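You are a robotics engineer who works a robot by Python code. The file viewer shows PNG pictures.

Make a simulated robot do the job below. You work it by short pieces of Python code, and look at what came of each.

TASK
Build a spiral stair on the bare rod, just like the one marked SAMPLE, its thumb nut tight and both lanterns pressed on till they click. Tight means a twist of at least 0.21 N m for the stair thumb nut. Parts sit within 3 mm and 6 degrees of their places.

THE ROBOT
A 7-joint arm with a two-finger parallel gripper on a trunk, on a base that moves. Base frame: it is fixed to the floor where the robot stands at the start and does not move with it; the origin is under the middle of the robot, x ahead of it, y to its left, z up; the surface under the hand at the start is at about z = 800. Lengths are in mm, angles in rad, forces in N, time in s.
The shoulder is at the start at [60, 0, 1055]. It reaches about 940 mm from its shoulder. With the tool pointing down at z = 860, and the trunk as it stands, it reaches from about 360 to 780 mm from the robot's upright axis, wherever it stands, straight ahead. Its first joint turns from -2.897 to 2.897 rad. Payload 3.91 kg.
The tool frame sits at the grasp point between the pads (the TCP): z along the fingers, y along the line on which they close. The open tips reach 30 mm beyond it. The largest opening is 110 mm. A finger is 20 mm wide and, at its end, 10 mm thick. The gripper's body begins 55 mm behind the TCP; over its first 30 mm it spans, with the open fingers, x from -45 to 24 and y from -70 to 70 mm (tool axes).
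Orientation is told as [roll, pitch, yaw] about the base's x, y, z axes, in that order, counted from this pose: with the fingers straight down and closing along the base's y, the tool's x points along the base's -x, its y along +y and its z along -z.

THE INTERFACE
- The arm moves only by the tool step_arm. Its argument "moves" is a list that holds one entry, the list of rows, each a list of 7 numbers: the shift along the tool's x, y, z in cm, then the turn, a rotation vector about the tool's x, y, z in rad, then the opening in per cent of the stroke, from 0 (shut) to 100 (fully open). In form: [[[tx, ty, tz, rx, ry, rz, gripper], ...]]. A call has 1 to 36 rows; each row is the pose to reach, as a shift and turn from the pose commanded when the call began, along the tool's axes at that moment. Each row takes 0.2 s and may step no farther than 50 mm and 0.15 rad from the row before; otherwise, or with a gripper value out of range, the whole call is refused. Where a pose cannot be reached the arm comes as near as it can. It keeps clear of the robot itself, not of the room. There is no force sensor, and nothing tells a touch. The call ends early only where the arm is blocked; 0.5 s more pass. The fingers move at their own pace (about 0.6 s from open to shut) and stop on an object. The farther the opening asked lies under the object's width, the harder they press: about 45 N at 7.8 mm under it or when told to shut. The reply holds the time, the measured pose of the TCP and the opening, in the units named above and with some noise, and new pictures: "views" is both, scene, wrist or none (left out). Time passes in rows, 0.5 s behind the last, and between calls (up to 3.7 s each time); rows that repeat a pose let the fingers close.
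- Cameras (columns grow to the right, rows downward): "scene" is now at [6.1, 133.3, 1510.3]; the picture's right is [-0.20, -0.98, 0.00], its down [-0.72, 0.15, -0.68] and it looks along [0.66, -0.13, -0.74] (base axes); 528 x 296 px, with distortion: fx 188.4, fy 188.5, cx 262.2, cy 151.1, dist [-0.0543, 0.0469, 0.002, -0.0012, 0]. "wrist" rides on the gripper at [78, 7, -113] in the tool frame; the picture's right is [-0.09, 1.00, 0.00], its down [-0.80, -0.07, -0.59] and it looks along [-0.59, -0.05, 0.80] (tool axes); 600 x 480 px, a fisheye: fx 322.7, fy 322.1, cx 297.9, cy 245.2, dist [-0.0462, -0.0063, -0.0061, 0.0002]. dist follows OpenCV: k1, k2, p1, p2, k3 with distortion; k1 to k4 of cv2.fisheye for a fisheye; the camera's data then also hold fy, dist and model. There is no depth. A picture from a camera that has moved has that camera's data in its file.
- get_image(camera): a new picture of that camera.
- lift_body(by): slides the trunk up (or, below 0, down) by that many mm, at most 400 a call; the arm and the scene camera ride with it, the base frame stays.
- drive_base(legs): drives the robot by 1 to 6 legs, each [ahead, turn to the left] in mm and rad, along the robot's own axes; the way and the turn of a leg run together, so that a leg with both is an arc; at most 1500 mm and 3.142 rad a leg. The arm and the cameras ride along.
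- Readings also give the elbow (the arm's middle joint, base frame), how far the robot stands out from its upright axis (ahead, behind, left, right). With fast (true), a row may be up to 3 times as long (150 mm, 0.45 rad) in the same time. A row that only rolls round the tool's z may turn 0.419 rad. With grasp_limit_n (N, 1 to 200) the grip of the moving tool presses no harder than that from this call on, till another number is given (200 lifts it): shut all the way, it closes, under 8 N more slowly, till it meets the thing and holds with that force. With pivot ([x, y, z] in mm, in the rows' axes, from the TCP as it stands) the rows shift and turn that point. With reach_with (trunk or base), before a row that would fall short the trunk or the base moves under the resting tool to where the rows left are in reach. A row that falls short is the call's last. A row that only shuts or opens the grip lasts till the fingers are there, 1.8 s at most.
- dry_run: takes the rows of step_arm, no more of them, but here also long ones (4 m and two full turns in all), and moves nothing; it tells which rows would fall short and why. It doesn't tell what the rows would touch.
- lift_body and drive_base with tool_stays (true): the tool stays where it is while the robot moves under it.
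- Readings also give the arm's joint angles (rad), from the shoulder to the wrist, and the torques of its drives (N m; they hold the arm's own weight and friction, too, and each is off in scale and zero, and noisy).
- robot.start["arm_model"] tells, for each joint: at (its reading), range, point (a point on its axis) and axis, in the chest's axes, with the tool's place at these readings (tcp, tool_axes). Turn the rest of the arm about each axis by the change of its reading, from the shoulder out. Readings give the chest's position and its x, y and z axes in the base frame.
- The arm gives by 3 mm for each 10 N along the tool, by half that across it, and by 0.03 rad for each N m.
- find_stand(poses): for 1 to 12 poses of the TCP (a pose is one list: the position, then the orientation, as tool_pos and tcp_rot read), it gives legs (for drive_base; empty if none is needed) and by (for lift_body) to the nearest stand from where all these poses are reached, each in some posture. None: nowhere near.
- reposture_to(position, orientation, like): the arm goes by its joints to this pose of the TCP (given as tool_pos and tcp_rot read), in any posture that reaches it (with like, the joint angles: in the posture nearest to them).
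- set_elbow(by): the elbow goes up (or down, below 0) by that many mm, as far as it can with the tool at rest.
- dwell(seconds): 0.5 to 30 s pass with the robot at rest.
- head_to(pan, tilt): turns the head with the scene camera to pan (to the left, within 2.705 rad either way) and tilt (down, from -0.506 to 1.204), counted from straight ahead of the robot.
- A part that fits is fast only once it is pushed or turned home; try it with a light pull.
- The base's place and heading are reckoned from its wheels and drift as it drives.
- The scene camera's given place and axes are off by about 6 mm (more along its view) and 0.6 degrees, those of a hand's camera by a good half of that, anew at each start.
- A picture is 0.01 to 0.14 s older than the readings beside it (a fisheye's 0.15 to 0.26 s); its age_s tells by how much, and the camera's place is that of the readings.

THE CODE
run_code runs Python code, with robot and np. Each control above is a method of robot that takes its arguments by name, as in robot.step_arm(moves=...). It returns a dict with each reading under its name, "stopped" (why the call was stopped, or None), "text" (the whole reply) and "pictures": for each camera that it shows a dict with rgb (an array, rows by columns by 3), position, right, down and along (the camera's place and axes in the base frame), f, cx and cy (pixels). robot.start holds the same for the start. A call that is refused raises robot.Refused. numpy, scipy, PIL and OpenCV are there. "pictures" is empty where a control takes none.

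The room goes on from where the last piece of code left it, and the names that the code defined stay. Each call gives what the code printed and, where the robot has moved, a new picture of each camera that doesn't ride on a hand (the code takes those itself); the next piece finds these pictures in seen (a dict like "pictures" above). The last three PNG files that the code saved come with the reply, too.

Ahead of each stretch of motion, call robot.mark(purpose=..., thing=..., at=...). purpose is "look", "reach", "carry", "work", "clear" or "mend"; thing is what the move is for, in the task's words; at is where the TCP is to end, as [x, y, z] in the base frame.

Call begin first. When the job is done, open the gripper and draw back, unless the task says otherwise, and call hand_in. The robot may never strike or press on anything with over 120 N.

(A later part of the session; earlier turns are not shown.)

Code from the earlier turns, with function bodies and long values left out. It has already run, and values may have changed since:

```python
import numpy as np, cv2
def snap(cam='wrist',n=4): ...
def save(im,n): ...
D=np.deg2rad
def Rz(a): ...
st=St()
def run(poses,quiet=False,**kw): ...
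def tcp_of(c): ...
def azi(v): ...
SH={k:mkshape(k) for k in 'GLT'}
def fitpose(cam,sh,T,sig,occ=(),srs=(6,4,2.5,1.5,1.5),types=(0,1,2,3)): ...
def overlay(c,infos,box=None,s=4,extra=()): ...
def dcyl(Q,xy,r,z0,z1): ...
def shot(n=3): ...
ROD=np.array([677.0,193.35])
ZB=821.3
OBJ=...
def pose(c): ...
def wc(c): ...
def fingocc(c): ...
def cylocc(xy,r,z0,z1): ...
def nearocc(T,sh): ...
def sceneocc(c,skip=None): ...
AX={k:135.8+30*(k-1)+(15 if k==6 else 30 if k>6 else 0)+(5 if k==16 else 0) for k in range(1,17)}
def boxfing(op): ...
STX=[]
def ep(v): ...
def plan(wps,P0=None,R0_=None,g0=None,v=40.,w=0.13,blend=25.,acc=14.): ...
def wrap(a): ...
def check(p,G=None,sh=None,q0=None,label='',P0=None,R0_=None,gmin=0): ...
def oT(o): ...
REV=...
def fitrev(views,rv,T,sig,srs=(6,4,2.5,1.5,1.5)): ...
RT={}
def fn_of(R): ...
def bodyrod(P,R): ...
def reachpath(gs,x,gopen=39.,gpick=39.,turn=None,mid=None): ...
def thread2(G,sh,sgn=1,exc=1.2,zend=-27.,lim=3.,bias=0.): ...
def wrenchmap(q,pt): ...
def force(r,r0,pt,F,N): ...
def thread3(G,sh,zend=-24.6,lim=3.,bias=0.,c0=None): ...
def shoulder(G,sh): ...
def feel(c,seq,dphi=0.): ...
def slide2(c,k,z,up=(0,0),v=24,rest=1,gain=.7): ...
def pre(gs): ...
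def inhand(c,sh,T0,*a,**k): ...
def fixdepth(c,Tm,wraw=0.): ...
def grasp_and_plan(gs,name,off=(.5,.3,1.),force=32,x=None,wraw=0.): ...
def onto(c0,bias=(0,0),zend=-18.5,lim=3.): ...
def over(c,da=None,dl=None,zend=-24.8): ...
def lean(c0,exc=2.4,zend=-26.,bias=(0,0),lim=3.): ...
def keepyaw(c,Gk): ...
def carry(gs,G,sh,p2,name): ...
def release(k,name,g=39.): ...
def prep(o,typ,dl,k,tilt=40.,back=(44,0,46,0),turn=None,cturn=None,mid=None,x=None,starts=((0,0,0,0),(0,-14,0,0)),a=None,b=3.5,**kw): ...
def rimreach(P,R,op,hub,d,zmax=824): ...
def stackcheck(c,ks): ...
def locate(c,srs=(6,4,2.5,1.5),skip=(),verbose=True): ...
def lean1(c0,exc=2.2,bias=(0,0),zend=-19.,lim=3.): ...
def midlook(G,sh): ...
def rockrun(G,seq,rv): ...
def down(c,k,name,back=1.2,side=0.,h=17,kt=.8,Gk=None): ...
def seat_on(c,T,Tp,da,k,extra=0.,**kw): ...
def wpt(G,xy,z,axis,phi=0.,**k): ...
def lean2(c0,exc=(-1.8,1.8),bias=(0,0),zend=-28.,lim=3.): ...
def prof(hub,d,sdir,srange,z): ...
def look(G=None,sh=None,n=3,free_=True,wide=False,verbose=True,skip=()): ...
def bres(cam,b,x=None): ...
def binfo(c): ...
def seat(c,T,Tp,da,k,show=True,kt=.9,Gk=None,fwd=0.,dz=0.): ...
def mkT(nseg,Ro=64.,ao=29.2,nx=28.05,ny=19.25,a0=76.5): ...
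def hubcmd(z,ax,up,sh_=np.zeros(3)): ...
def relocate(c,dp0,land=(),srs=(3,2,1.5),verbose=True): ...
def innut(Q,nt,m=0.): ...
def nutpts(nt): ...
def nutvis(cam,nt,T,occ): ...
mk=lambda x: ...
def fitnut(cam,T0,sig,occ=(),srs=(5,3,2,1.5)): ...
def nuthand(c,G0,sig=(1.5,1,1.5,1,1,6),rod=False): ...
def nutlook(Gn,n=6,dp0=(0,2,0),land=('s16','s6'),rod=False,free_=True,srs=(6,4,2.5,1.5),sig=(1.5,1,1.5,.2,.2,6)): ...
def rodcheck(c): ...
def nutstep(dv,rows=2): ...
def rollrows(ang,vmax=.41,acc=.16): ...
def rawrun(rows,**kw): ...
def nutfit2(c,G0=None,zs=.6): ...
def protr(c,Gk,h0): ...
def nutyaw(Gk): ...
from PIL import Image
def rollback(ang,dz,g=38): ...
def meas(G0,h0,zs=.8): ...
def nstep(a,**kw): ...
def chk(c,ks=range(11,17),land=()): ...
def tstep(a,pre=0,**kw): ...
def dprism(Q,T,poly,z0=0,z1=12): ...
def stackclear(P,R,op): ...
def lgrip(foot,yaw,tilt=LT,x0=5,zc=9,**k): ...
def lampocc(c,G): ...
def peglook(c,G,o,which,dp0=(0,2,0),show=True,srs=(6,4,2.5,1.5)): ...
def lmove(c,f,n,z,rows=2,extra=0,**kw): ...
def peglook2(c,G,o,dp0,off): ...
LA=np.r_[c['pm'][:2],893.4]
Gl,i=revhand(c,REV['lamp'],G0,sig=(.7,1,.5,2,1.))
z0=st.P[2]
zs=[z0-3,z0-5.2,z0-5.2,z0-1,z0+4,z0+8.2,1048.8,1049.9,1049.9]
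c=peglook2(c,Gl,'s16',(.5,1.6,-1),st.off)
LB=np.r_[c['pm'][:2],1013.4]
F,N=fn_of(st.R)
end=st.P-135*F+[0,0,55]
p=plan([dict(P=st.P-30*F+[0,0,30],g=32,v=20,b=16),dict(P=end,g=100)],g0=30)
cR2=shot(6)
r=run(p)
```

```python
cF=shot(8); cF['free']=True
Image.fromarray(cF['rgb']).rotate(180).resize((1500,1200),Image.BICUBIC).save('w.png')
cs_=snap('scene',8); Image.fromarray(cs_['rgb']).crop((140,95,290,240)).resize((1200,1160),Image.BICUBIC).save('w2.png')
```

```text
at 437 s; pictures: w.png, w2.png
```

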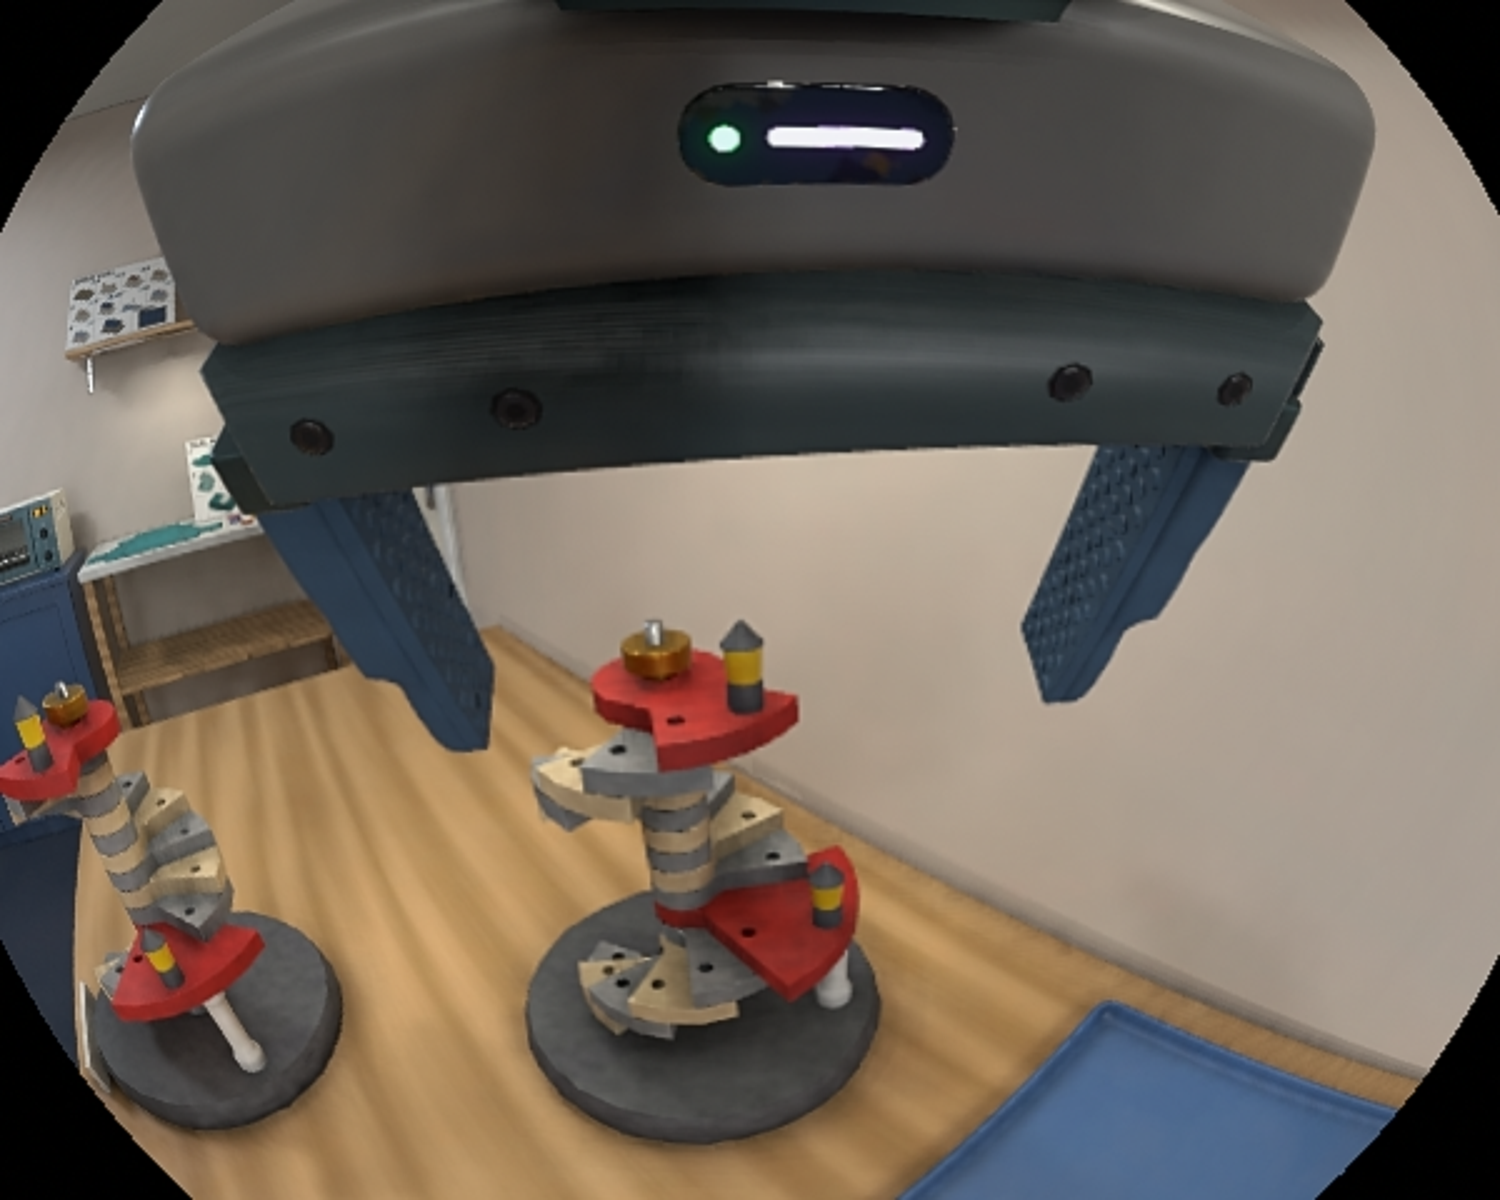

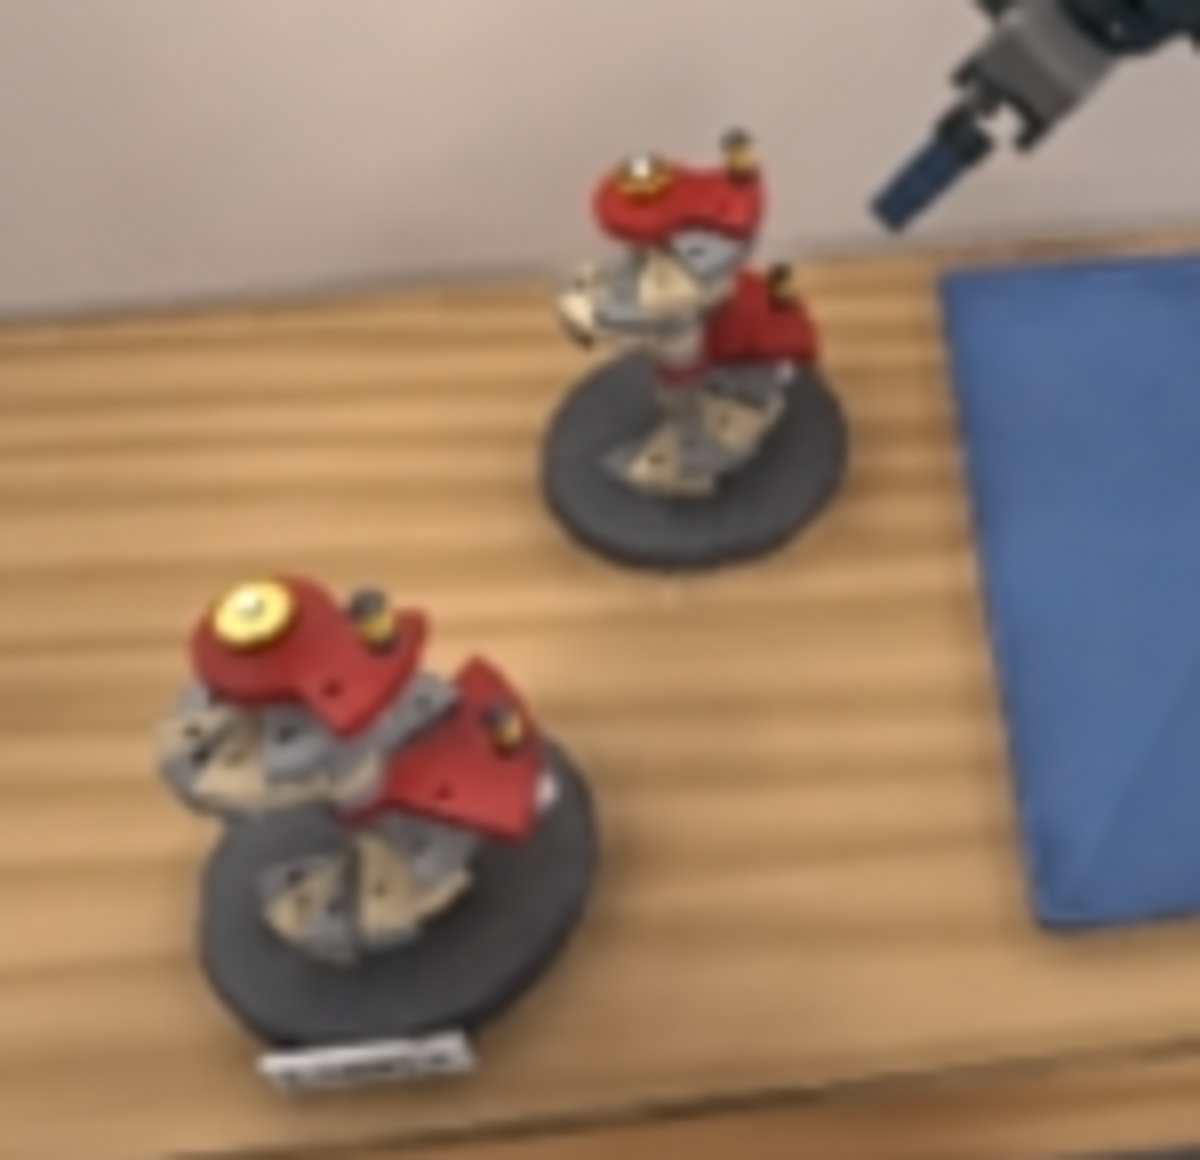

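```python
cF['held']=None; relocate(cF,(0,1.5,-.5),(),srs=(6,4,2.5,1.5)); cam=wc(cF); infos=[]
for k in range(1,17):
    o='s%d'%k; T0=(np.r_[ROD,ZB+12*(k-1)-.3],Rz(D(AX[k])))
    try: Tp,i=fitpose(cam,SH[OBJ[o]['sh']],T0,[.6,.6,1,1.5,1.5,2],sceneocc(cF,o)+[cylocc(LA[:2],9,893,931),cylocc(LB[:2],9,1013,1051),cylocc(ROD,15,1013,1029)],srs=(3,2,1.5))
    except Exception as e: continue
    if i['n']>=20: print(o,'d',(Tp[0]-T0[0]).round(1),'dang %.1f'%wrap(azi(Tp[1][:,0])-AX[k]),'up',np.rad2deg(Tp[1][:2,2]).round(1),i['n'],i['inl']); infos.append(i)
for n_,L in (('lower',LA),('top',LB)):
    Ta,ia=fitrev([(cam,[fingocc(cF)])],REV['lamp'],(L,np.eye(3)),(.5,.5,2,1,1),srs=(3,2,1.5)); print(n_,(Ta[0]-L).round(2),np.rad2deg(Ta[1][:2,2]).round(1),ia[0]['inl']); infos+=ia
print(REV.keys(),RT.keys())
Tq,iq=fitrev([(cam,[nearocc(oT('s6'),SH['L'])])],REV['post'],(np.r_[STX[0][0],ZB],np.eye(3)),(2,2,.2,.5,.5),srs=(3,2,1.5)); print('post',(Tq[0]-np.r_[STX[0][0],ZB]).round(2),iq[0]['inl'],iq[0]['n']); infos+=iq
save(overlay(cF,infos,s=4)[::-1,::-1].copy(),'w.png')
```

```text
t 437.2 dp [-1.   -0.04  0.55  0.04 -0.08  0.09] sd [0.48 0.39 0.51] plate:126/0.19 splate:94/0.19 table:215/0.24 table:27/0.04  
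s1 d [ 0.5 -0.2 -0.1] dang 1.5 up [ 0.6 -0.8] 59 0.8
s2 d [-0.3  0.1 -0.1] dang -1.5 up [-1.   0.3] 71 0.96
s3 d [-0.4  0.   0.1] dang 0.5 up [0.1 0.3] 113 0.94
s4 d [0.3 0.2 0. ] dang 0.0 up [-1.  0.] 129 0.97
s5 d [-0.1  0.1 -0.1] dang 0.2 up [-1.3 -0.3] 116 0.94
s6 d [ 0.1 -0.6 -0. ] dang -1.3 up [-0.5  0.4] 202 0.96
s7 d [-0.1 -0.3 -0.4] dang -1.6 up [-0.6  0.9] 101 1.0
s8 d [-0.2 -0.3 -0.6] dang -1.0 up [-0.5  0.9] 119 0.96
s9 d [ 0.1 -0.3 -0.4] dang -0.4 up [-0.2  1. ] 87 0.94
s10 d [-0.3  0.1 -0.4] dang 0.6 up [-1.1  0.7] 22 1.0
s11 d [-0.3  0.1 -0.3] dang 0.0 up [0.1 0.7] 22 0.77
s12 d [-0.2  0.1 -0.6] dang 0.0 up [0.4 0.8] 35 1.0
s13 d [-0.2 -0.2 -0.6] dang -0.7 up [-0.2 -0.4] 64 0.89
s14 d [ 0.2 -0.2 -0.5] dang -0.9 up [-0.8  0.1] 126 0.9
s15 d [-0.2 -0.   0.1] dang -0.5 up [-0.9 -0.3] 114 0.94
s16 d [-0.1 -0.8 -0.2] dang -1.1 up [-0.6  0.4] 171 0.99
lower [-0.01  0.25 -0.22] [-1.   0.1] 0.96
top [ 0.01  0.2  -0.41] [-0.6 -0. ] 0.99
dict_keys(['post', 'lamp', 'nut', 'peg']) dict_keys(['post', 'lampA', 'lampB', 'nut'])
post [ 0.12  0.3  -0.01] 0.95 104
at 437 s; pictures: w.png
```

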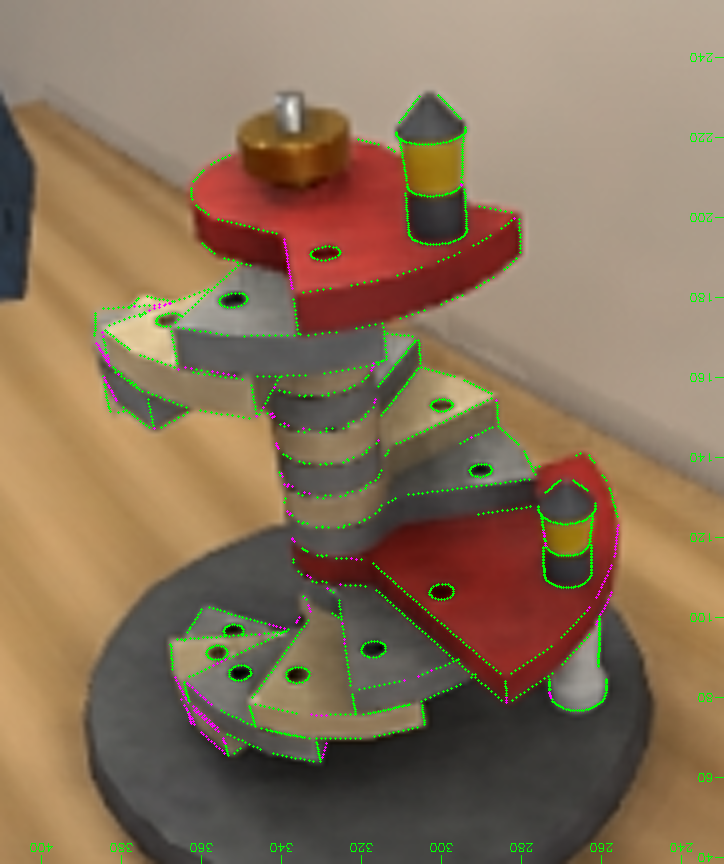

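Request:
hand_in()

```text
Handed in.
```

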